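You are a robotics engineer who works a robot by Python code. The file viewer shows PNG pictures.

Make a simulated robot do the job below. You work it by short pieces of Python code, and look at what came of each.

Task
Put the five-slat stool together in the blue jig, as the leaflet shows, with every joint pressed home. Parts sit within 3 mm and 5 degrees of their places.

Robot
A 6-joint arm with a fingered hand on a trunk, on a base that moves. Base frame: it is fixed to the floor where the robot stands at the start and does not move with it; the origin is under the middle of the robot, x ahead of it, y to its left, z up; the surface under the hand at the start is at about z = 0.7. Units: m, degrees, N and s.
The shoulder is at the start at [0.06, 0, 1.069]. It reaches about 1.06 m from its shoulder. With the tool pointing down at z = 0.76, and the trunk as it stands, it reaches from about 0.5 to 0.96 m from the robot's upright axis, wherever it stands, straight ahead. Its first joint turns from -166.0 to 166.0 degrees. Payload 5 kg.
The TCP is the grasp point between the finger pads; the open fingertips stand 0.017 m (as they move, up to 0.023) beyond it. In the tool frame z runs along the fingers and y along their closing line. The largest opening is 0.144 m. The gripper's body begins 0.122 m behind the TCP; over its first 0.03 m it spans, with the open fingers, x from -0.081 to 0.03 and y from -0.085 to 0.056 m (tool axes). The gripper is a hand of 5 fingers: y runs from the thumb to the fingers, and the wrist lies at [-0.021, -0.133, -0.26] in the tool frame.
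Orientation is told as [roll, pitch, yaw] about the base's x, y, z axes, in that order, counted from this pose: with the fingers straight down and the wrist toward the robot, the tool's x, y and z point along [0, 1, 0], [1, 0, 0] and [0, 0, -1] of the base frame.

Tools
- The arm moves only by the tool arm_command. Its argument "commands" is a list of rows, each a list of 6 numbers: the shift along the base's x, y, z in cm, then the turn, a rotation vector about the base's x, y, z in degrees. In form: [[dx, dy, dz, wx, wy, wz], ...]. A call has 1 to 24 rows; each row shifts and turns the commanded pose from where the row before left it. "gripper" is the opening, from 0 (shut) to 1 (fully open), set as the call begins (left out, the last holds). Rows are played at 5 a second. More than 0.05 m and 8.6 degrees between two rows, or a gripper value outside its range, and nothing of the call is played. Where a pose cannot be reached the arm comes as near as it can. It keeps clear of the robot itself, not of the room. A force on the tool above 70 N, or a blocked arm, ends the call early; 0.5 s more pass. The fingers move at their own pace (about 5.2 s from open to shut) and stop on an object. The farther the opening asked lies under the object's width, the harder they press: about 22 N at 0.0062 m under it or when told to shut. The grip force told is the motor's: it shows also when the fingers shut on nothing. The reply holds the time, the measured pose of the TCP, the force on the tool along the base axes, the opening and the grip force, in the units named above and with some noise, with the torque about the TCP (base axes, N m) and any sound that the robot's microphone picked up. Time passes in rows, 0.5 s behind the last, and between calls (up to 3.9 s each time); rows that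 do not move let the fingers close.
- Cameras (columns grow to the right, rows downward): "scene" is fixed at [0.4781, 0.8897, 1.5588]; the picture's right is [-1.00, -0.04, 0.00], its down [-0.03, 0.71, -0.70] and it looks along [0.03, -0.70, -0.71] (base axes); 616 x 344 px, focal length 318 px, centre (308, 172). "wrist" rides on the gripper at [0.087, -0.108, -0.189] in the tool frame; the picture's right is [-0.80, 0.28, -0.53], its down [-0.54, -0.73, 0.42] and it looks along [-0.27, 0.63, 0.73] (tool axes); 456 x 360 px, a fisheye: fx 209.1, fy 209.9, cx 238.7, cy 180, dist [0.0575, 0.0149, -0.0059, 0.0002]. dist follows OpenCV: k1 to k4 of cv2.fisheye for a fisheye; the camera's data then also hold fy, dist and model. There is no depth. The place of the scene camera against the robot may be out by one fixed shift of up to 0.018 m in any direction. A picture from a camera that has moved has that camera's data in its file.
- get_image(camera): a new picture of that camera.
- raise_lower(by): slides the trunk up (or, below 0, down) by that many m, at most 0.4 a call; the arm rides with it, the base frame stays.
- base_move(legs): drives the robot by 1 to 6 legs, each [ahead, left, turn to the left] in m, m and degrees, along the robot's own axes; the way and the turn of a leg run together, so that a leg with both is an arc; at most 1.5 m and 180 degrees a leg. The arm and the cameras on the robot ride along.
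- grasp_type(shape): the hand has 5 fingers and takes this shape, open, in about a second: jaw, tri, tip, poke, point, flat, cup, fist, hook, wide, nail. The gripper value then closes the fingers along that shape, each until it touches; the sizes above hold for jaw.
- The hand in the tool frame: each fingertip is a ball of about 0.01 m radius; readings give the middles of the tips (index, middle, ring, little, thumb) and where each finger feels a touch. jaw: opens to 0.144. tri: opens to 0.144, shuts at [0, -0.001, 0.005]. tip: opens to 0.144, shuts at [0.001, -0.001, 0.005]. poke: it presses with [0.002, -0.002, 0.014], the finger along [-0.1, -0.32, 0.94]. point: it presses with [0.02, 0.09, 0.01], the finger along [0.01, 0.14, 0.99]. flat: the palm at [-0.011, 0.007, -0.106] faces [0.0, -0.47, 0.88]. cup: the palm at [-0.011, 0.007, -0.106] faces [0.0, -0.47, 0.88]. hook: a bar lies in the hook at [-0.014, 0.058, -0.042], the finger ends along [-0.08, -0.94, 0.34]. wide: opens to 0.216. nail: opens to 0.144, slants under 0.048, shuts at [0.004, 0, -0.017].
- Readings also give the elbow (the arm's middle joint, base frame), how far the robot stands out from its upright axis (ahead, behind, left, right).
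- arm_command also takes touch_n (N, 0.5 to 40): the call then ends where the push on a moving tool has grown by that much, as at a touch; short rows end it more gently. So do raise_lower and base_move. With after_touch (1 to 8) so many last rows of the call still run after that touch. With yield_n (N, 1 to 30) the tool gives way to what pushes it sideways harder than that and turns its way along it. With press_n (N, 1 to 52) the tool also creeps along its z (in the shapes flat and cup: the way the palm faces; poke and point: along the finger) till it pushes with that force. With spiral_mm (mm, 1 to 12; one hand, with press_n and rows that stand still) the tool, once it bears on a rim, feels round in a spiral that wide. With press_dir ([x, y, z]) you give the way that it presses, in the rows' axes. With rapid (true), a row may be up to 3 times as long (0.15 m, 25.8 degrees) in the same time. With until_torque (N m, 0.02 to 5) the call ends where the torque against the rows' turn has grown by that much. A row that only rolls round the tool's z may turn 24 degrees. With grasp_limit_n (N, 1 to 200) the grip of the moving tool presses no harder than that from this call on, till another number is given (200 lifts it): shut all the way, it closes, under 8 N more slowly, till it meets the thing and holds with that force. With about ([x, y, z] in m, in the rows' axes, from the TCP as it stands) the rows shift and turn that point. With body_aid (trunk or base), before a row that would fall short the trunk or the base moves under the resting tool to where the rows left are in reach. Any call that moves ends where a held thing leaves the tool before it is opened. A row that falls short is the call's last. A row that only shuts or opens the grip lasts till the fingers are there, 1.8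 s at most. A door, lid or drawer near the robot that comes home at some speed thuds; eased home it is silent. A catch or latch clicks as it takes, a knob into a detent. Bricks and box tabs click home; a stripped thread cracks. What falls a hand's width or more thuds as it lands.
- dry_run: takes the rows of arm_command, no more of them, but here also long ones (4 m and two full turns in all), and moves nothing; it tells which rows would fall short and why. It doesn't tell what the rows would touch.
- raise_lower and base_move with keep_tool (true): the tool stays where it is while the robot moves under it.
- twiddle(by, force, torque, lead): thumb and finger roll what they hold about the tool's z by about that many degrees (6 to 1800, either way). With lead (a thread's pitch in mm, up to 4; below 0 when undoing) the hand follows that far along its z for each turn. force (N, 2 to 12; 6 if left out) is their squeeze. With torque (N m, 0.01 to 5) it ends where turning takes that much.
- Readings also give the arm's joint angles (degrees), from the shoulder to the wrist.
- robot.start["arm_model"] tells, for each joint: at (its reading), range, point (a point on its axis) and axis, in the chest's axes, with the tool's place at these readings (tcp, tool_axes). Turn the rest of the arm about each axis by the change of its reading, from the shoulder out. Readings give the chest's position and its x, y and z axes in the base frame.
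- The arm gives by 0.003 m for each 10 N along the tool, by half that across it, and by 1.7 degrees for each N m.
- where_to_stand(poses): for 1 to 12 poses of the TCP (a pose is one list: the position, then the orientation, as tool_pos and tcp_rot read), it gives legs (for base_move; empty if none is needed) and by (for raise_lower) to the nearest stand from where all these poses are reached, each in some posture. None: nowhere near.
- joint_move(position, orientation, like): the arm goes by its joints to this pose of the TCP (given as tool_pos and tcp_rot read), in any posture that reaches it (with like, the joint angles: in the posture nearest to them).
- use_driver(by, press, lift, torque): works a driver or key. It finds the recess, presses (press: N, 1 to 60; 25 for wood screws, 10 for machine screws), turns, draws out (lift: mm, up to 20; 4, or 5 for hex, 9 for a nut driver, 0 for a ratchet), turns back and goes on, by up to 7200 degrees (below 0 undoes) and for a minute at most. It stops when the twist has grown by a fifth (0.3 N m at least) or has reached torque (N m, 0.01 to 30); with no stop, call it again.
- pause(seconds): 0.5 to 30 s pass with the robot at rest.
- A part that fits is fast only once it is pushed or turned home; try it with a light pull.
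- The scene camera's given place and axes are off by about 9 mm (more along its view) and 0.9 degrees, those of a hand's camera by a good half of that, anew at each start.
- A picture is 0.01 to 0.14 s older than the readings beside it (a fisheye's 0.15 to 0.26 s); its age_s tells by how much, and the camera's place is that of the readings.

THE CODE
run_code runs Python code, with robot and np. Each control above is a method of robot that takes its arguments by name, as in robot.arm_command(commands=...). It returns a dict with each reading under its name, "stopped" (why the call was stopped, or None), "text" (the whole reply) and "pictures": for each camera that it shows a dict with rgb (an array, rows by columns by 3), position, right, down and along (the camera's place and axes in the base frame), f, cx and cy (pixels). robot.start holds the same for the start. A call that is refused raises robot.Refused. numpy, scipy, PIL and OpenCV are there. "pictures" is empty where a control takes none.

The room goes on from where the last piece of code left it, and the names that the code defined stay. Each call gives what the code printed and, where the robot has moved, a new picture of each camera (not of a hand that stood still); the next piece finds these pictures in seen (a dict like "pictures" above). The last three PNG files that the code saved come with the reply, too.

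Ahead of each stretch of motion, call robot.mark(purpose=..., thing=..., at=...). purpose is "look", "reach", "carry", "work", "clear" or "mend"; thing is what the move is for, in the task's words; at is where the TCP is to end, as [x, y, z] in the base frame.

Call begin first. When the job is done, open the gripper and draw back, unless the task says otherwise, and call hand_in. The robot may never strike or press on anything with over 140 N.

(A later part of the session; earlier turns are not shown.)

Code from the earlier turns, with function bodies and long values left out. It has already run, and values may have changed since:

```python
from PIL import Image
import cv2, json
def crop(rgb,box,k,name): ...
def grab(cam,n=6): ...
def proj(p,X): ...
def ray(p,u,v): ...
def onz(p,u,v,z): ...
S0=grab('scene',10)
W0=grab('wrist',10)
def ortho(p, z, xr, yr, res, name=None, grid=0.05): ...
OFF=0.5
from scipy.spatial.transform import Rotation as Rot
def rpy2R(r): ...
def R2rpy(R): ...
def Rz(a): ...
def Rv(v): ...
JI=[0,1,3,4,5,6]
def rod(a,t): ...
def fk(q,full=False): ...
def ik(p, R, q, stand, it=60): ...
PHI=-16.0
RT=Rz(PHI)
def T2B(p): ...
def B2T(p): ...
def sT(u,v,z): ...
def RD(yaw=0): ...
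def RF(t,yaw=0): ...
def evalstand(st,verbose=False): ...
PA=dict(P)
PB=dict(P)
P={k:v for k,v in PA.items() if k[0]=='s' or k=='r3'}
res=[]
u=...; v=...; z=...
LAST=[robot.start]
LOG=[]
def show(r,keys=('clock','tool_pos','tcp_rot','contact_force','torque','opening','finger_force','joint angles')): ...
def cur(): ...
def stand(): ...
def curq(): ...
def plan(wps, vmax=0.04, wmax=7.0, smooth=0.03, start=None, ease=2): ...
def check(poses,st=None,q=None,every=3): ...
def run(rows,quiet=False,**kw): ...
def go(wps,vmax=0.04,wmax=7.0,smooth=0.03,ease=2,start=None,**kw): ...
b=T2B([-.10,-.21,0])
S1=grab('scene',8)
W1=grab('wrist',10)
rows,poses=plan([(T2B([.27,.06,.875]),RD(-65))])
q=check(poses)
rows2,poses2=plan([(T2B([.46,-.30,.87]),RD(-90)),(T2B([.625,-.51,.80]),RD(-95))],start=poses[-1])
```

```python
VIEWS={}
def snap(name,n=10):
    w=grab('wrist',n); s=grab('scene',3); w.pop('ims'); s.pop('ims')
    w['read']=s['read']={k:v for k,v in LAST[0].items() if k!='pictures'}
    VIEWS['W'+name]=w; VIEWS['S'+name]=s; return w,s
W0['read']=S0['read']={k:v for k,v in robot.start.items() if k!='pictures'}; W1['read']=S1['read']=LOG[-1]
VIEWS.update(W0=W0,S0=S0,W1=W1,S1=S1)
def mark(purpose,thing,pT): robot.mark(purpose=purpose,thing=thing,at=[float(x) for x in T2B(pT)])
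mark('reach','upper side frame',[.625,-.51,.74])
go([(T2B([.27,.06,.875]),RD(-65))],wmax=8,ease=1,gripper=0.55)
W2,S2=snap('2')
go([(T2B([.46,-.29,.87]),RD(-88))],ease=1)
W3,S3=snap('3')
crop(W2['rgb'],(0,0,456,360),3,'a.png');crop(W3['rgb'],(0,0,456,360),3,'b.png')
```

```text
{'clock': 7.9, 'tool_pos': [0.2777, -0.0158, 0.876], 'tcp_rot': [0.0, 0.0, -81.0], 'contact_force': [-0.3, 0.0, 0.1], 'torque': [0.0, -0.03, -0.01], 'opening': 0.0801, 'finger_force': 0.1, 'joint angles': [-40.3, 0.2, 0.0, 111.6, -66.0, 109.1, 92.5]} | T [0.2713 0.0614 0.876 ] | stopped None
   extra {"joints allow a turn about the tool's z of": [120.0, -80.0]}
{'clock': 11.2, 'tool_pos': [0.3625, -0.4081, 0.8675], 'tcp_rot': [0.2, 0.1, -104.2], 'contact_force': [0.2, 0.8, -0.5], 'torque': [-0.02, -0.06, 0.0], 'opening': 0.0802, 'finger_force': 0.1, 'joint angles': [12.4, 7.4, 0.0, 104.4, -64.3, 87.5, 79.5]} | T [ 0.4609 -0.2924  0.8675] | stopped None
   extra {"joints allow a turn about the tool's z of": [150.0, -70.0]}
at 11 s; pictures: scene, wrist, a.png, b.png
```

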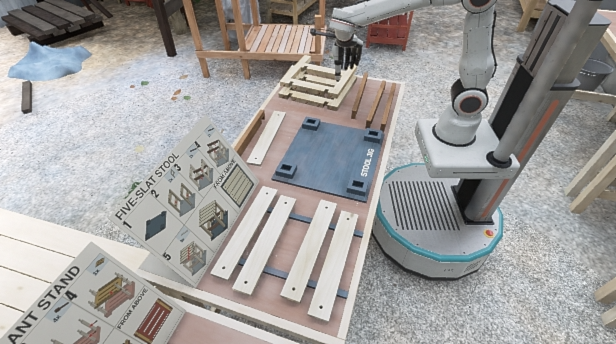

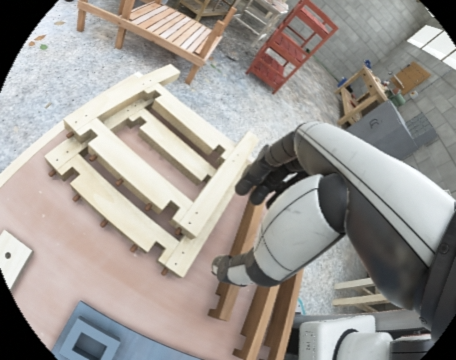

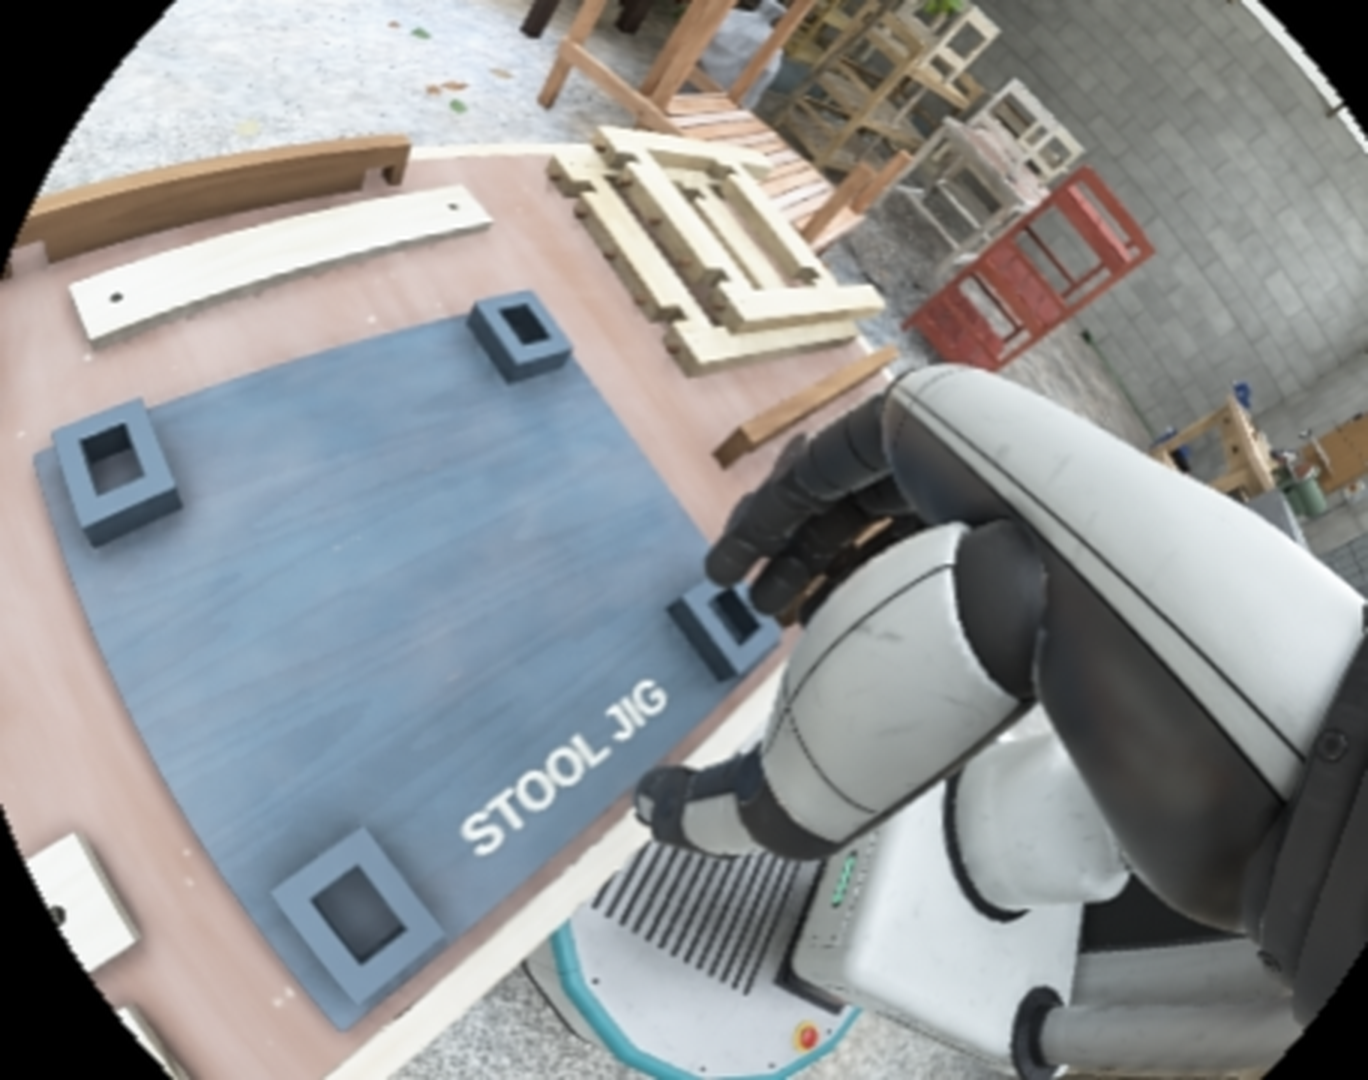

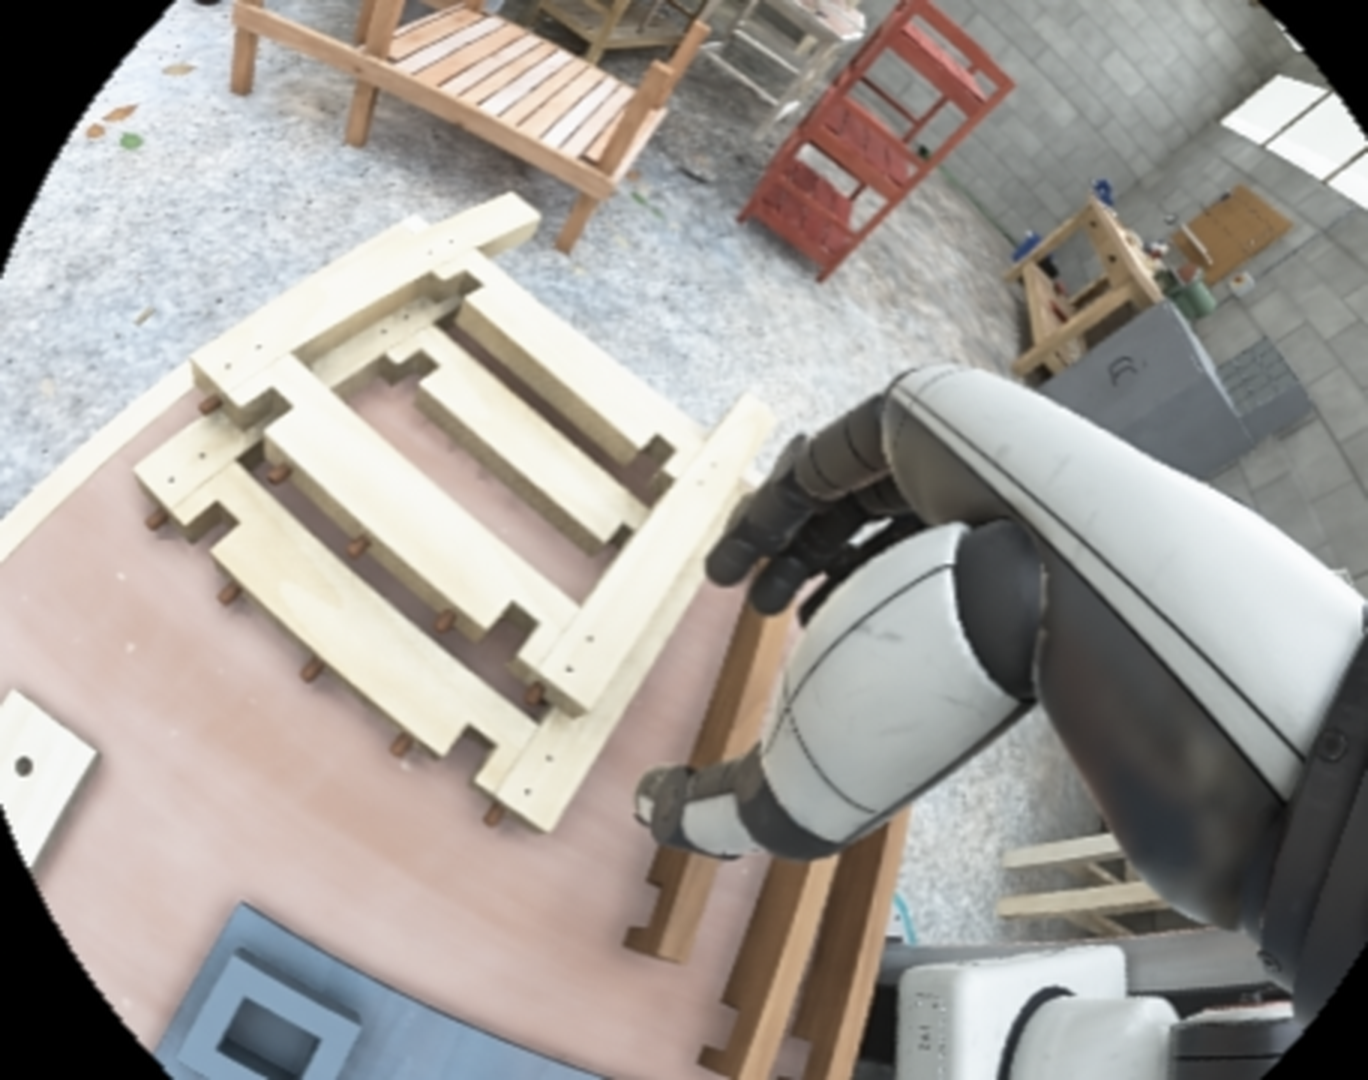

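```python
lib=r'''
from scipy.ndimage import map_coordinates, gaussian_filter
PAR={}; SIG={}; MU={}
def setp(k,v,s=None):
    PAR[k]=np.atleast_1d(np.array(v,float)).copy(); MU[k]=PAR[k].copy(); SIG[k]=np.broadcast_to(np.array(1e3 if s is None else s,float),PAR[k].shape).copy()
def rv2R(r):
    t=np.linalg.norm(r)
    return np.eye(3) if t<1e-12 else rod(r/t,np.radians(t))
def rect(a,b,c,d): return [(a,c),(b,c),(b,d),(a,d)]
def extr(poly,lo,hi,ax):
    def P(p,w): return [(w,p[0],p[1]),(p[0],w,p[1]),(p[0],p[1],w)][ax]
    E=[]
    for i in range(len(poly)):
        a,b=poly[i],poly[(i+1)%len(poly)]
        E+=[(P(a,lo),P(b,lo)),(P(a,hi),P(b,hi)),(P(a,lo),P(a,hi))]
    return E
def geom(kind,D):
    E=[];B=[]
    if kind=='jig':
        sx,sy,ix,iy,ox,oy,h,px,py,ph=D['jig']
        E+=extr(rect(-px/2,px/2,-py/2,py/2),0,ph,2); B.append((-px/2,px/2,-py/2,py/2,0,ph))
        for a in (-sx/2,sx/2):
            for b in (-sy/2,sy/2):
                E+=extr(rect(a-ox/2,a+ox/2,b-oy/2,b+oy/2),ph,h,2)+extr(rect(a-ix/2,a+ix/2,b-iy/2,b+iy/2),ph,h,2)
                B+=[(a-ox/2,a-ix/2,b-oy/2,b+oy/2,0,h),(a+ix/2,a+ox/2,b-oy/2,b+oy/2,0,h),(a-ox/2,a+ox/2,b-oy/2,b-iy/2,0,h),(a-ox/2,a+ox/2,b+iy/2,b+oy/2,0,h)]
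    if kind=='frame':
        W,H,t,lw,tr,lz,lh,nx,nw,nd,nx2,nd2=D['frame']; w=W/2; i=w-lw
        def nt(x,z,d): return [(x+nw/2,z),(x+nw/2,z-d),(x-nw/2,z-d),(x-nw/2,z)]
        E+=extr([(-w,0),(-i,0),(-i,lz-lh),(i,lz-lh),(i,0),(w,0),(w,H)]+nt(nx,H,nd)+nt(-nx,H,nd)+[(-w,H)],-t/2,t/2,1)
        E+=extr([(-i,H-tr),(i,H-tr),(i,lz)]+nt(nx2,lz,nd2)+nt(-nx2,lz,nd2)+[(-i,lz)],-t/2,t/2,1)
        for a,b,c,d in [(-w,-i,0,H),(i,w,0,H),(-w,w,H-tr,H-nd),(-nx+nw/2,nx-nw/2,H-tr,H),(-w,-nx-nw/2,H-tr,H),(nx+nw/2,w,H-tr,H),(-w,w,lz-lh,lz-nd2),(-nx2+nw/2,nx2-nw/2,lz-lh,lz),(-w,-nx2-nw/2,lz-lh,lz),(nx2+nw/2,w,lz-lh,lz)]: B.append((a,b,-t/2,t/2,c,d))
    if kind[:4]=='rail':
        L,t,h,s,nw,nd=D[kind]
        def nt(y): return [(y-nw/2,0),(y-nw/2,nd),(y+nw/2,nd),(y+nw/2,0)]
        E+=extr([(-L/2,0)]+nt(-s/2)+nt(s/2)+[(L/2,0),(L/2,h),(-L/2,h)],-t/2,t/2,0)
        for a,b,c in [(-L/2,L/2,nd),(-L/2,-s/2-nw/2,0),(-s/2+nw/2,s/2-nw/2,0),(s/2+nw/2,L/2,0)]: B.append((-t/2,t/2,a,b,c,h))
    if kind=='slat':
        L,w,t,s,r=D['slat']
        E+=extr(rect(-w/2,w/2,-L/2,L/2),0,t,2); B.append((-w/2,w/2,-L/2,L/2,0,t))
    return np.array(E,float),np.array(B,float)
BASE={}
def setpose(k,p,R,s=None): BASE[k]=np.array(R); setp(k,np.r_[p,0,0,0],s)
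def pose(k,D=None):
    D=D or PAR; return D[k][:3],rv2R(D[k][3:])@BASE[k]
def cam(vn,D=None):
    D=D or PAR; p=VIEWS[vn]; R=np.stack([p['right'],p['down'],p['along']],1)
    c=D['cw' if vn[0]=='W' else 'cs']; pos=p['position']+R@c[:3]; R=R@rv2R(c[3:])
    if 'n'+vn in D:
        n=D['n'+vn]; t=np.array(p['read']['tool_pos']); r=rv2R(n[3:]); pos=t+n[:3]+r@(pos-t); R=r@R
    q=dict(p); q.update(position=pos,right=R[:,0],down=R[:,1],along=R[:,2])
    i=D['iw' if vn[0]=='W' else 'is']; q['f']=p['f']*(1+i[0]); q['cx']=p['cx']+i[1]; q['cy']=p['cy']+i[2]
    if 'fy' in p: q['fy']=p['fy']*(1+i[0]+i[4]); q['dist']=p['dist']+np.array([i[3],0,0,0])
    return q
SCN={}; MASK={}; OBS={}; PTS={}
def visible(vn,X,c):
    ok=np.ones(len(X),bool)
    for kind,k in SCN[vn]:
        p,R=pose(k); B=geom(kind,PAR)[1]; o=(c['position']-p)@R; d=(X-p)@R-o; L=np.linalg.norm(d,axis=1); d=np.where(np.abs(d)<1e-9,1e-9,d)
        for b in B:
            t1=(b[0::2]+1e-4-o)/d; t2=(b[1::2]-1e-4-o)/d; a=np.minimum(t1,t2).max(1); e=np.maximum(t1,t2).min(1)
            ok&=~((a<e)&(e>0)&(a<1))
    return ok
def samples(vn,step=2.5):
    c=cam(vn); out=[]; Hh,Ww=c['rgb'].shape[:2]
    for kind,k in SCN[vn]:
        p,R=pose(k); E=geom(kind,PAR)[0]@R.T+p; uv=proj(c,E); L=np.linalg.norm(uv[:,0]-uv[:,1],axis=1); I=[];T=[]
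        for i,l in enumerate(L):
            n=int(min(max(1,l/step),400)); I+=[i]*n; T+=list((np.arange(n)+.5)/n)
        I=np.array(I);T=np.array(T); X=E[I,0]+(E[I,1]-E[I,0])*T[:,None]; u=proj(c,X); d=proj(c,X+(E[I,1]-E[I,0])*1e-3)-u; d/=np.linalg.norm(d,axis=1)[:,None]+1e-12
        ok=visible(vn,X,c)&(u[:,0]>3)&(u[:,0]<Ww-3)&(u[:,1]>3)&(u[:,1]<Hh-3)&((X-c['position'])@c['along']>0)
        if vn[0]=='W': ok&=np.hypot(u[:,0]-238.7,u[:,1]-180)<247
        if vn in MASK: ok&=MASK[vn][np.clip(u[:,1].astype(int),0,Hh-1),np.clip(u[:,0].astype(int),0,Ww-1)]==0
        out.append(dict(kind=kind,k=k,I=I[ok],T=T[ok],u=u[ok],n=np.c_[-d[ok,1],d[ok,0]],end=(np.minimum(T,1-T)*L[I])[ok]))
    return out
def measure(vn,rng=2.5,only=None,thr=7,sep=2.2):
    from scipy.spatial import cKDTree
    S=samples(vn); Dn=samples(vn,0.6); im=VIEWS[vn]['rgb'].astype(float)
    allu=np.concatenate([s['u'] for s in Dn]); ids=np.concatenate([s['I']+1000*j for j,s in enumerate(Dn)]); tr=cKDTree(allu); out=[]
    ts=np.arange(-rng-1,rng+1.01,0.125)
    for j,s in enumerate(S):
        if len(s['I'])==0 or (only and s['k'] not in only): continue
        dd,ii=tr.query(s['u'],k=min(30,len(allu))); dd=np.where(ids[ii]==(s['I']+1000*j)[:,None],99,dd).min(1)
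        tg=np.c_[s['n'][:,1],-s['n'][:,0]]; prof=0
        for o in (-.8,0,.8):
            Q=s['u'][:,None]+s['n'][:,None]*ts[None,:,None]+o*tg[:,None]-OFF
            prof=prof+np.stack([map_coordinates(im[...,ch],[Q[...,1],Q[...,0]],order=3,mode='nearest') for ch in range(3)],-1)/3
        g=np.linalg.norm(prof[:,10:]-prof[:,:-10],axis=2)/1.25/1.732; tt=ts[5:-5]
        pk=np.zeros_like(g,bool); pk[:,1:-1]=(g[:,1:-1]>=g[:,2:])&(g[:,1:-1]>g[:,:-2])
        sc=g*pk*np.exp(-.5*(tt/rng)**2)*(np.abs(tt)[None]<np.maximum(dd[:,None]/2,1)); a=sc.argmax(1); gm=g[np.arange(len(a)),a]
        ok=(sc.max(1)>0)&(gm>thr)&(dd>sep)
        out.append(dict(kind=s['kind'],k=s['k'],I=s['I'][ok],T=s['T'][ok],n=s['n'][ok],m=(s['u']+s['n']*tt[a][:,None])[ok],w=np.minimum(1,gm[ok]/20)))
    OBS[vn]=out
def resv(vn,D,G,edges=True,pts=True):
    c=cam(vn,D); r=[np.zeros(0)]
    if edges:
      for o in OBS.get(vn,[]):
        if len(o['I'])==0: continue
        if o['kind'] not in G: G[o['kind']]=geom(o['kind'],D)[0]
        E=G[o['kind']][o['I']]; p,R=pose(o['k'],D); X=(E[:,0]+(E[:,1]-E[:,0])*o['T'][:,None])@R.T+p
        e=((proj(c,X)-o['m'])*o['n']).sum(1)/0.35; r.append(np.sign(e)*np.sqrt(np.log1p(e*e))*o['w']*0.6)
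    if pts:
      for k,f,uv,sg in PTS.get(vn,[]):
        p,R=pose(k,D) if k else (0,np.eye(3)); r.append((proj(c,R@np.array(f(D))+p)-uv)/sg)
    return np.concatenate(r)
def solve(keys,views,edges=True,pts=True,it=6,verbose=True):
    idx=np.cumsum([0]+[len(PAR[k]) for k in keys])
    def dep(k,vn):
        if k in('cw','iw'): return vn[0]=='W'
        if k in('cs','is'): return vn[0]=='S'
        if k[0]=='n' and k[1:] in VIEWS: return k[1:]==vn
        if k in BASE: return any(o['k']==k for o in OBS.get(vn,[])) or any(q[0]==k for q in PTS.get(vn,[]))
        return True
    sg=np.concatenate([SIG[k] for k in keys]); mu=np.concatenate([MU[k] for k in keys]); lam=1e-6
    def cost(): 
        G={}; x=np.concatenate([PAR[k] for k in keys]); return sum((resv(v,PAR,G,edges,pts)**2).sum() for v in views)+(((x-mu)/sg)**2).sum()
    for _ in range(it):
        G0={}; r0=[resv(v,PAR,G0,edges,pts) for v in views]; ri=np.cumsum([0]+[len(r) for r in r0]); J=np.zeros((ri[-1],idx[-1]))
        for a,k in enumerate(keys):
            for j in range(len(PAR[k])):
                PAR[k][j]+=1e-6; G={kk:vv for kk,vv in G0.items() if kk!=k}
                for b,v in enumerate(views):
                    if dep(k,v): J[ri[b]:ri[b+1],idx[a]+j]=(resv(v,PAR,G,edges,pts)-r0[b])/1e-6
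                PAR[k][j]-=1e-6
        x=np.concatenate([PAR[k] for k in keys]); r=np.concatenate(r0); A=J.T@J+np.diag(1/sg**2); g=J.T@r+(x-mu)/sg**2; c0=cost()
        dx=-np.linalg.solve(A,g)
        for st in (1,.5,.25,.1,0):
            for a,k in enumerate(keys): PAR[k][:]=(x+st*dx)[idx[a]:idx[a+1]]
            c1=cost()
            if c1<=c0: break
        if c0-c1<0.05: break
    sd=np.sqrt(np.diag(np.linalg.inv(A)))
    if verbose:
        print('cost',round(c1,1),'n',len(r))
        for a,k in enumerate(keys):
            if k in BASE:
                p,R=pose(k); print(k,'T',np.round(B2T(p),4),'eul',np.round(Rot.from_matrix(RT.T@R).as_euler('xyz',degrees=True),2),'sd',np.round(sd[idx[a]:idx[a+1]]*[1e3,1e3,1e3,1,1,1],2))
            else: print(k,np.round(PAR[k],4),'sd',np.round(sd[idx[a]:idx[a+1]],4))
def overlay(vn,name,box=None,k=3,obs=False):
    rgb=VIEWS[vn]['rgb']; box=box or (0,0,rgb.shape[1],rgb.shape[0]); im=Image.fromarray(rgb).crop(box); im=np.array(im.resize((im.width*k,im.height*k),Image.BICUBIC))
    for s in samples(vn,4/k):
        for u in s['u']: cv2.circle(im,tuple(int(x) for x in (u-box[:2])*k),0,(255,0,0),-1); cv2.circle(im,tuple(int(x) for x in (u-box[:2])*k-.5),0,(255,0,0),-1)
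    if obs:
        for o in OBS.get(vn,[]):
            for u in o['m']: cv2.circle(im,tuple(int(x) for x in (u-box[:2])*k),1,(0,200,0),-1)
    Image.fromarray(im).save(name)
def polymask(polys,k=3,shape=(360,456),grow=3):
    m=np.zeros(shape,np.uint8)
    for p in polys: cv2.fillPoly(m,[np.int32(np.array(p)/k)],1)
    return cv2.dilate(m,np.ones((2*grow+1,2*grow+1),np.uint8))
'''
open('lib.py','w').write(lib); exec(lib)
np.set_printoptions(suppress=True,linewidth=200)
for vn in ('W0','W1','W2','W3'):
    p=VIEWS[vn]; R=rpy2R(p['read']['tcp_rot']); print(vn,np.round(R.T@(p['position']-p['read']['tool_pos']),4),np.round(R.T@p['along'],4),np.round(R.T@p['right'],4))
    setp('n'+vn,np.zeros(6),[.0005]*3+[.1]*3)
setp('cw',np.zeros(6),[.004]*3+[.5]*3); setp('cs',np.zeros(6),[.01]*3+[.8]*3); setp('iw',np.zeros(5),[.005,1,1,.003,.001]); setp('is',np.zeros(3),[.005,.5,.5])
setp('jig',[.27,.297,.036,.026,.062,.052,.034,.355,.41,.008],.02)
setp('frame',[.305,.315,.024,.034,.05,.14,.04,.095,.018,.02,.095,.02],.03)
setp('pin',[.064,.012],.01)
setp('rail',[.36,.016,.04,.297,.026,.02],.02); setp('slat',[.35,.055,.01,.297,.004],.02)
setpose('J',T2B([.414,.063,.7]),RT,[1,1,1,.01,.01,10])
RL=Rv([-90,0,0])   # lying frame: z-> +v, y -> down
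setpose('F1',T2B([.615,-.64,.736]),RT@Rz(-5)@RL,[1,1,1,.01,.01,10]); setpose('F2',T2B([.6,-.57,.712]),RT@Rz(-5)@RL,[1,1,1,.01,.01,10])
def sock(a,b,c,d): return lambda D:(a*D['jig'][0]/2+c*D['jig'][2]/2,b*D['jig'][1]/2+d*D['jig'][3]/2,D['jig'][6])
def addsock(vn,a,b,pts,order,k,o=(0,0)):
    for (c,d),uv in zip(order,pts): PTS.setdefault(vn,[]).append(('J',sock(a,b,c,d),np.array(uv)/k+o,0.5))
PTS.clear()
od=[(1,1),(1,-1),(-1,-1),(-1,1)]
addsock('W2',1,1,[(80,443),(126,421),(146,476),(97,497)],od,3);addsock('W2',1,-1,[(500,308),(528,303),(550,337),(522,345)],od,3)
addsock('W2',-1,1,[(311,899),(357,865),(406,931),(358,967)],od,3);addsock('W2',-1,-1,[(706,602),(733,586),(762,624),(737,645)],od,3)
addsock('W3',1,-1,[(215,1042),(247,995),(321,1038)],od,3)
od2=[(1,-1),(-1,-1),(-1,1),(1,1)]
for (a,b),pp in {(1,1):[(180,591),(272,607),(243,653),(150,637)],(1,-1):[(430,140),(512,153),(493,186),(410,172)],(-1,1):[(886,753),(990,768),(977,822),(868,803)],(-1,-1):[(1043,258),(1134,272),(1125,308),(1033,293)]}.items(): addsock('S1',a,b,pp,od2,10,(265,105))
addsock('W0',-1,-1,[(197,925)],[(0,0)],9,(300,240));addsock('W0',1,-1,[(368,340)],[(0,0)],9,(300,240));addsock('W0',-1,1,[(793,881)],[(0,0)],3)
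def fc(sx,top,sy=-1): return lambda D:(sx*D['frame'][0]/2,sy*D['frame'][2]/2,D['frame'][1]*top)
def fn(sx,e,dz,low): return lambda D:(sx*D['frame'][10 if low else 7]+e*D['frame'][8]/2,-D['frame'][2]/2,(D['frame'][5]-dz*D['frame'][11]) if low else D['frame'][1]-dz*D['frame'][9])
def fi(sx,w): return lambda D:(sx*(D['frame'][0]/2-D['frame'][3]),-D['frame'][2]/2,[D['frame'][1]-D['frame'][4],D['frame'][5],D['frame'][5]-D['frame'][6],0][w])
def addp(vn,k,L,sc=3,o=(0,0),sg=.7):
    for f,uv in L: PTS.setdefault(vn,[]).append((k,f,np.array(uv)/sc+o,sg))
addp('W3','F1',[(fc(1,1),(191,357)),(fc(-1,1),(586,704)),(fc(1,0),(511,192)),(fi(1,3),(541,213)),(fi(-1,3),(749,391)),(fi(1,0),(291,352)),(fi(-1,0),(582,605)),(fi(1,1),(432,270)),(fi(1,2),(476,248)),(fi(-1,2),(708,435)),
 (fn(1,-1,0,0),(264,431)),(fn(1,-1,1,0),(294,406)),(fn(1,1,1,0),(273,386)),(fn(-1,1,0,0),(487,631)),(fn(-1,1,1,0),(513,600)),(fn(-1,-1,1,0),(541,622)),(fn(1,-1,1,1),(483,285)),(fn(1,1,1,1),(466,269)),(fn(-1,1,1,1),(657,432)),(fn(-1,-1,1,1),(676,449))])
addp('W3','F2',[(fc(1,1),(135,468)),(fc(-1,1),(550,831)),(fn(1,-1,0,0),(211,550)),(fn(-1,1,1,0),(470,724)),(fn(1,1,1,1),(421,348)),(fn(-1,1,1,1),(623,521))])
addp('W2','F1',[(fc(1,1),(599,127)),(fc(-1,1),(744,313)),(fc(-1,0),(886,303))]);addp('W2','F2',[(fc(1,1),(553,156)),(fc(-1,1),(700,358))])
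addp('S1','F1',[(fc(1,1),(100,335)),(fc(-1,1),(682,465)),(fc(1,0),(345,70)),(fc(-1,0),(872,172))],10,(270,48));addp('S1','F2',[(fc(1,1),(87,455)),(fc(-1,1),(678,592)),(fc(1,1,1),(92,495)),(fc(-1,1,1),(675,628))],10,(270,48))
solve(['cw','cs','jig','frame','J','F1','F2','nW0','nW2','nW3'],['W0','W2','W3','S1'],edges=False,it=15)
```

```text
W0 [ 0.0852 -0.1069 -0.1907] [-0.2661  0.6275  0.7317] [-0.7966  0.2841 -0.5335]
W1 [ 0.0871 -0.1071 -0.1893] [-0.2677  0.6247  0.7335] [-0.7974  0.2838 -0.5327]
W2 [ 0.0872 -0.1064 -0.1908] [-0.2674  0.6282  0.7306] [-0.7962  0.2831 -0.5347]
W3 [ 0.0871 -0.1059 -0.1902] [-0.2667  0.6259  0.7329] [-0.7965  0.285  -0.5332]
cost 113.3 n 154
cw [-0.      0.0027 -0.0033  0.2952 -0.2342  0.179 ] sd [0.0026 0.0025 0.0031 0.1599 0.1635 0.1495]
cs [ 0.012  -0.0091  0.0201 -0.2191  0.0866  0.9652] sd [0.005  0.0048 0.005  0.1967 0.2172 0.2014]
jig [0.2649 0.291  0.037  0.027  0.062  0.052  0.034  0.355  0.41   0.008 ] sd [0.0008 0.0009 0.0004 0.0004 0.02   0.02   0.02   0.02   0.02   0.02  ]
frame [0.2948 0.2979 0.0223 0.034  0.0462 0.1295 0.0498 0.0911 0.0189 0.022  0.0909 0.021 ] sd [0.0017 0.0024 0.0031 0.0008 0.0011 0.0025 0.0025 0.0007 0.0008 0.0007 0.0008 0.0021]
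J T [0.4022 0.0608 0.7037] eul [ 0.    0.   -1.31] sd [ 1.64  1.7  20.38  0.01  0.01  0.16]
F1 T [ 0.585  -0.613   0.7405] eul [-90.     0.    -6.36] sd [2.52 3.72 4.62 0.01 0.01 0.22]
F2 T [ 0.569  -0.5508  0.7155] eul [-90.     0.    -6.38] sd [2.57 3.4  4.5  0.01 0.01 0.27]
nW0 [ 0.0001 -0.      0.0001 -0.0429 -0.0389  0.041 ] sd [0.0005 0.0005 0.0005 0.0945 0.0986 0.0944]
nW2 [-0.0001  0.0002 -0.0002  0.0479 -0.0201 -0.0458] sd [0.0005 0.0005 0.0005 0.0939 0.0921 0.0863]
nW3 [ 0.0001 -0.0002  0.0001 -0.0261 -0.0271  0.0143] sd [0.0005 0.0005 0.0005 0.0957 0.0962 0.0907]
at 11 s; pictures: none, as the robot has not moved
```

```python
HB=[(885,395),(900,370),(960,362),(1020,378),(1368,600),(1368,1080),(1230,1080),(1230,930),(1150,890),(1080,790),(1030,720),(900,820),(820,862),(770,850),(740,800),(775,700),(800,620),(870,550)]
M55=polymask([HB,[(885,395),(790,435),(705,555),(712,585),(760,618),(810,625),(900,550)],[(770,750),(650,768),(632,800),(650,840),(720,860),(790,850)]])
M100=polymask([HB,[(885,395),(790,435),(725,505),(730,530),(770,560),(830,580),(900,550)],[(790,680),(720,780),(650,810),(605,880),(630,925),(730,895),(830,840)]])
MASK.update(W0=M100,W1=M100,W2=M55,W3=M55)
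for v in ('W0','W1','W2','W3','S1'): SCN[v]=[('jig','J'),('frame','F1'),('frame','F2')]
overlay('W2','a.png');overlay('W3','b.png');overlay('S1','c.png',(220,45,420,215),6)
```

```text
at 11 s; pictures: a.png, b.png, c.png
```

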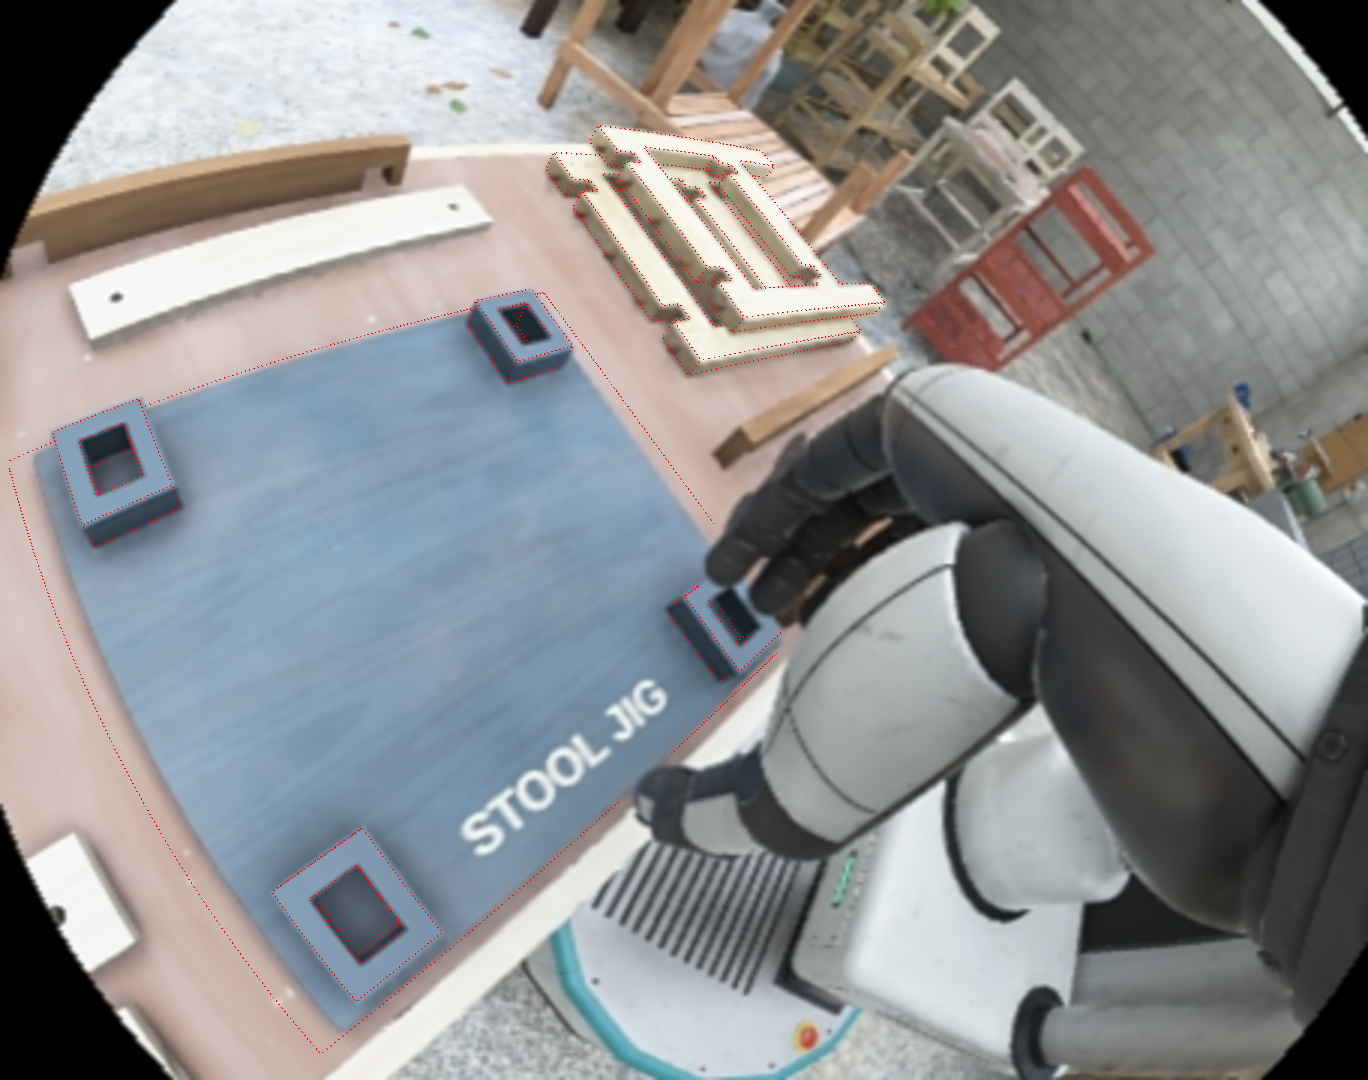

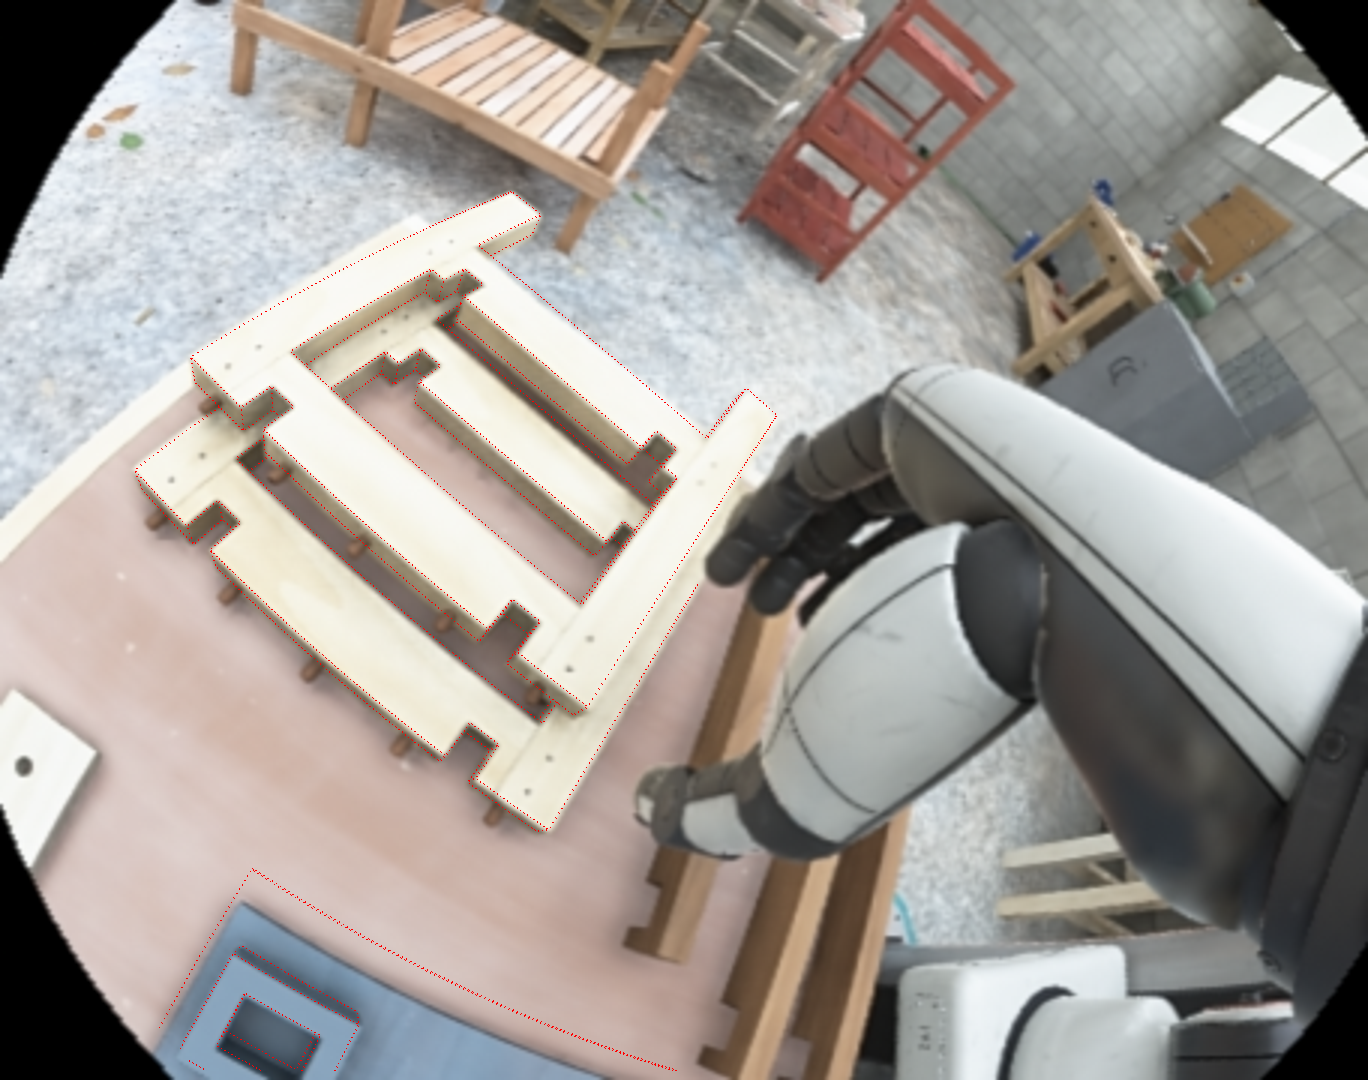

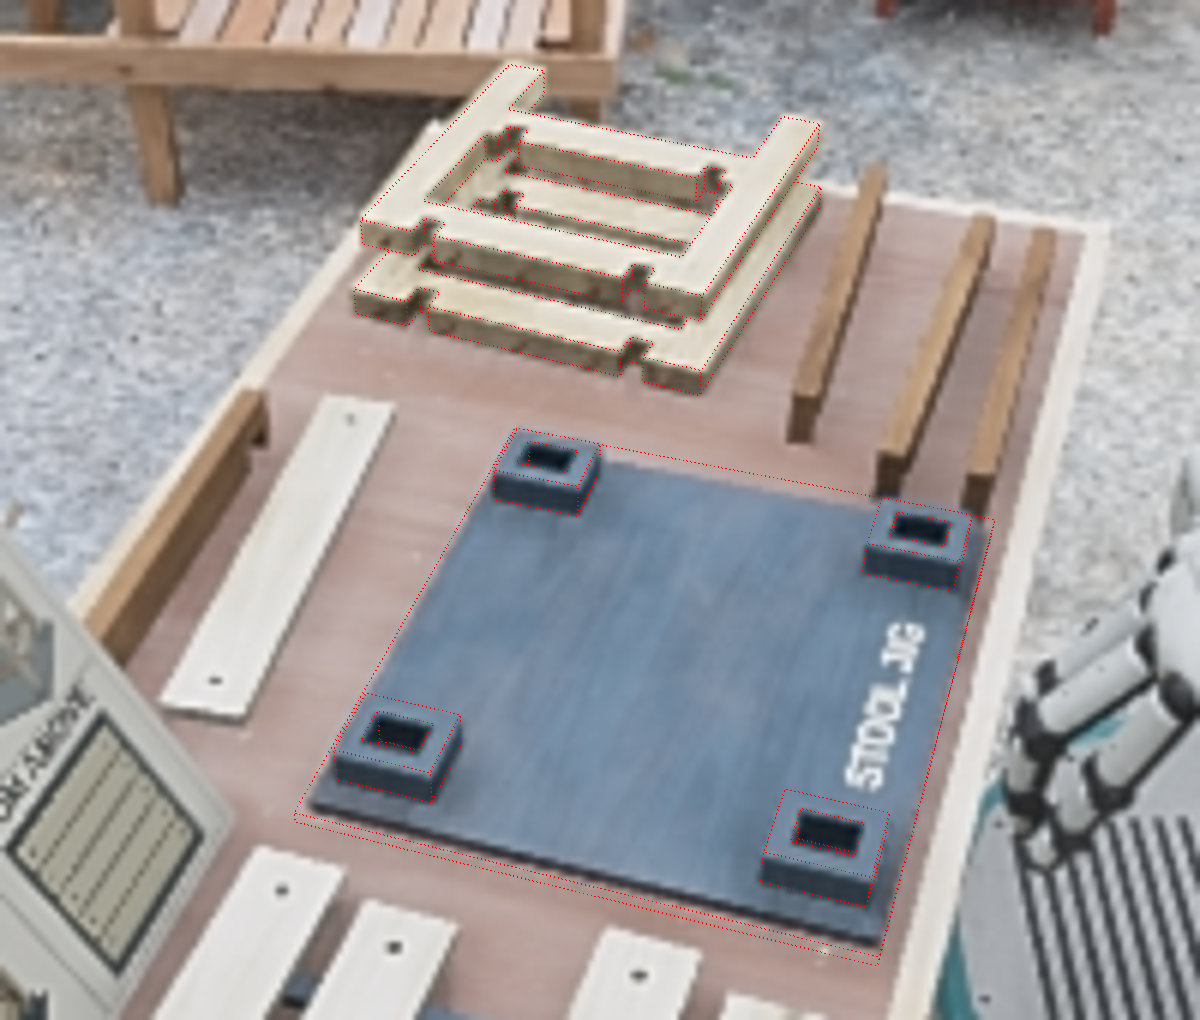

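```python
PAR['jig'][7:]=[.345,.381,.007]; MU['jig'][:]=PAR['jig']
cS=cam('S1')
def from2(k,a,b,z0):
    d=a-b; yaw=np.degrees(np.arctan2(-d[0],d[1])); m=(a+b)/2; setpose(k,[m[0],m[1],z0],Rz(yaw),[1,1,.01,.01,.01,10])
def hole(s): return lambda D:(0,s*D['slat'][3]/2,D['slat'][2])
for i,(a,b,c,d) in enumerate([(202,586,461,140),(335,673,574,197),(622,713,819,225),(786,822,947,293)]):
    from2('L%d'%i,onz(cS,190+a/6,170+b/6,.728),onz(cS,190+c/6,170+d/6,.728),.718)
    addp('S1','L%d'%i,[(hole(1),(a,b)),(hole(-1),(c,d))],6,(190,170),.25)
from2('L4',onz(cS,222+474/14,100+818/14,.714),onz(cS,222+790/14,100+208/14,.714),.704)
addp('S1','L4',[(hole(1),(474,818)),(hole(-1),(790,208))],14,(222,100),.3)
addp('W2','L4',[(hole(1),(116,297)),(hole(-1),(453,206.5))],sg=.3);addp('W3','L4',[(hole(-1),(24,766))],sg=.3)
addp('W0','L0',[(hole(1),(652,408))],sg=.3);addp('W0','L1',[(hole(1),(597,425)),(hole(-1),(783,629))],sg=.3);addp('W0','L2',[(hole(1),(524,503))],sg=.3);addp('W0','L3',[(hole(1),(438,532)),(hole(-1),(674,783))],sg=.3)
for i,(a,b) in enumerate([((270+84.3,48+62.5),(270+96,48+24.5)),((270+98.8,48+72.5),(270+114,48+32.8)),((265+118.3,105+19),(270+124.3,48+35.2))]):
    A,B=onz(cS,*a,.746),onz(cS,*b,.746); print(np.linalg.norm(A-B)); from2('R%d'%i,A,B,.704); setp('rail%d'%i,[.35,.016,.042,.291,.026,.021],.01)
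c2=cam('W2'); B=onz(c2,407/3,140/3,.746); A=onz(c2,35/3,210/3,.746); A=B+(A-B)/np.linalg.norm(A-B)*.35; from2('R3',A,B,.704); setp('rail3',[.35,.016,.042,.291,.026,.021],.01)
for v in ('W0','W1','W2','W3','S1'): SCN[v]=[('jig','J'),('frame','F1'),('frame','F2')]+[('slat','L%d'%i) for i in range(5)]+[('rail%d'%i,'R%d'%i) for i in range(4)]
LEAF=[(108,218),(206,115),(259,181),(195,288)]
MASK['S1']=polymask([LEAF],1,(344,616),1)
KEYS=['cw','cs','jig','frame','slat','J','F1','F2','nW0','nW2','nW3']+['L%d'%i for i in range(5)]
solve(KEYS,['W0','W2','W3','S1'],edges=False,it=10)
overlay('W2','a.png');overlay('W3','b.png');overlay('S1','c.png',(200,45,420,330),5)
```

```text
0.3455455663973874
0.34304076179764287
0.3408680315887613
cost 121.6 n 192
cw [-0.0003  0.0014 -0.0034  0.2822 -0.1362  0.1662] sd [0.0025 0.0022 0.0029 0.1395 0.1443 0.144 ]
cs [ 0.0144 -0.0099  0.0245 -0.1719 -0.0255  1.0519] sd [0.004  0.0041 0.0039 0.1491 0.1828 0.1685]
jig [0.2646 0.291  0.0369 0.027  0.062  0.052  0.034  0.345  0.381  0.007 ] sd [0.0008 0.0009 0.0004 0.0004 0.02   0.02   0.02   0.02   0.02   0.02  ]
frame [0.2945 0.2979 0.0224 0.0339 0.0462 0.1294 0.0499 0.091  0.0189 0.022  0.0909 0.0211] sd [0.0016 0.0024 0.003  0.0008 0.0011 0.0025 0.0025 0.0007 0.0008 0.0007 0.0008 0.0021]
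slat [0.35   0.055  0.0077 0.29   0.004 ] sd [0.02   0.02   0.0058 0.001  0.02  ]
J T [0.4029 0.0599 0.7043] eul [ 0.    0.   -1.32] sd [ 1.37  1.53 20.36  0.01  0.01  0.16]
F1 T [ 0.5852 -0.6139  0.7411] eul [-90.     0.    -6.38] sd [2.42 3.6  4.4  0.01 0.01 0.21]
F2 T [ 0.5692 -0.5518  0.7162] eul [-90.     0.    -6.41] sd [2.47 3.29 4.31 0.01 0.01 0.27]
nW0 [ 0.0001 -0.      0.0001 -0.0418 -0.0419  0.0217] sd [0.0005 0.0005 0.0005 0.0929 0.0965 0.0871]
nW2 [-0.0001  0.0002 -0.0002  0.046  -0.0091 -0.0245] sd [0.0005 0.0005 0.0005 0.0926 0.0892 0.0807]
nW3 [ 0.0001 -0.0001  0.0001 -0.0236 -0.0332  0.0088] sd [0.0005 0.0005 0.0005 0.0954 0.0948 0.0894]
L0 T [0.5685 0.4734 0.7183] eul [ 0.   -0.   -2.12] sd [2.27 2.22 4.54 0.01 0.01 0.29]
L1 T [0.4921 0.4934 0.7173] eul [-0.    0.   -1.71] sd [2.1  2.02 4.5  0.01 0.01 0.25]
L2 T [0.3597 0.4729 0.7167] eul [-0.   -0.   -2.57] sd [1.8  1.72 4.51 0.01 0.01 0.26]
L3 T [0.2799 0.4976 0.717 ] eul [-0.   -0.   -1.38] sd [1.7  1.59 4.51 0.01 0.01 0.22]
L4 T [0.6868 0.0212 0.7061] eul [0.   0.   3.51] sd [2.05 2.19 4.6  0.01 0.01 0.25]
at 11 s; pictures: a.png, b.png, c.png
```

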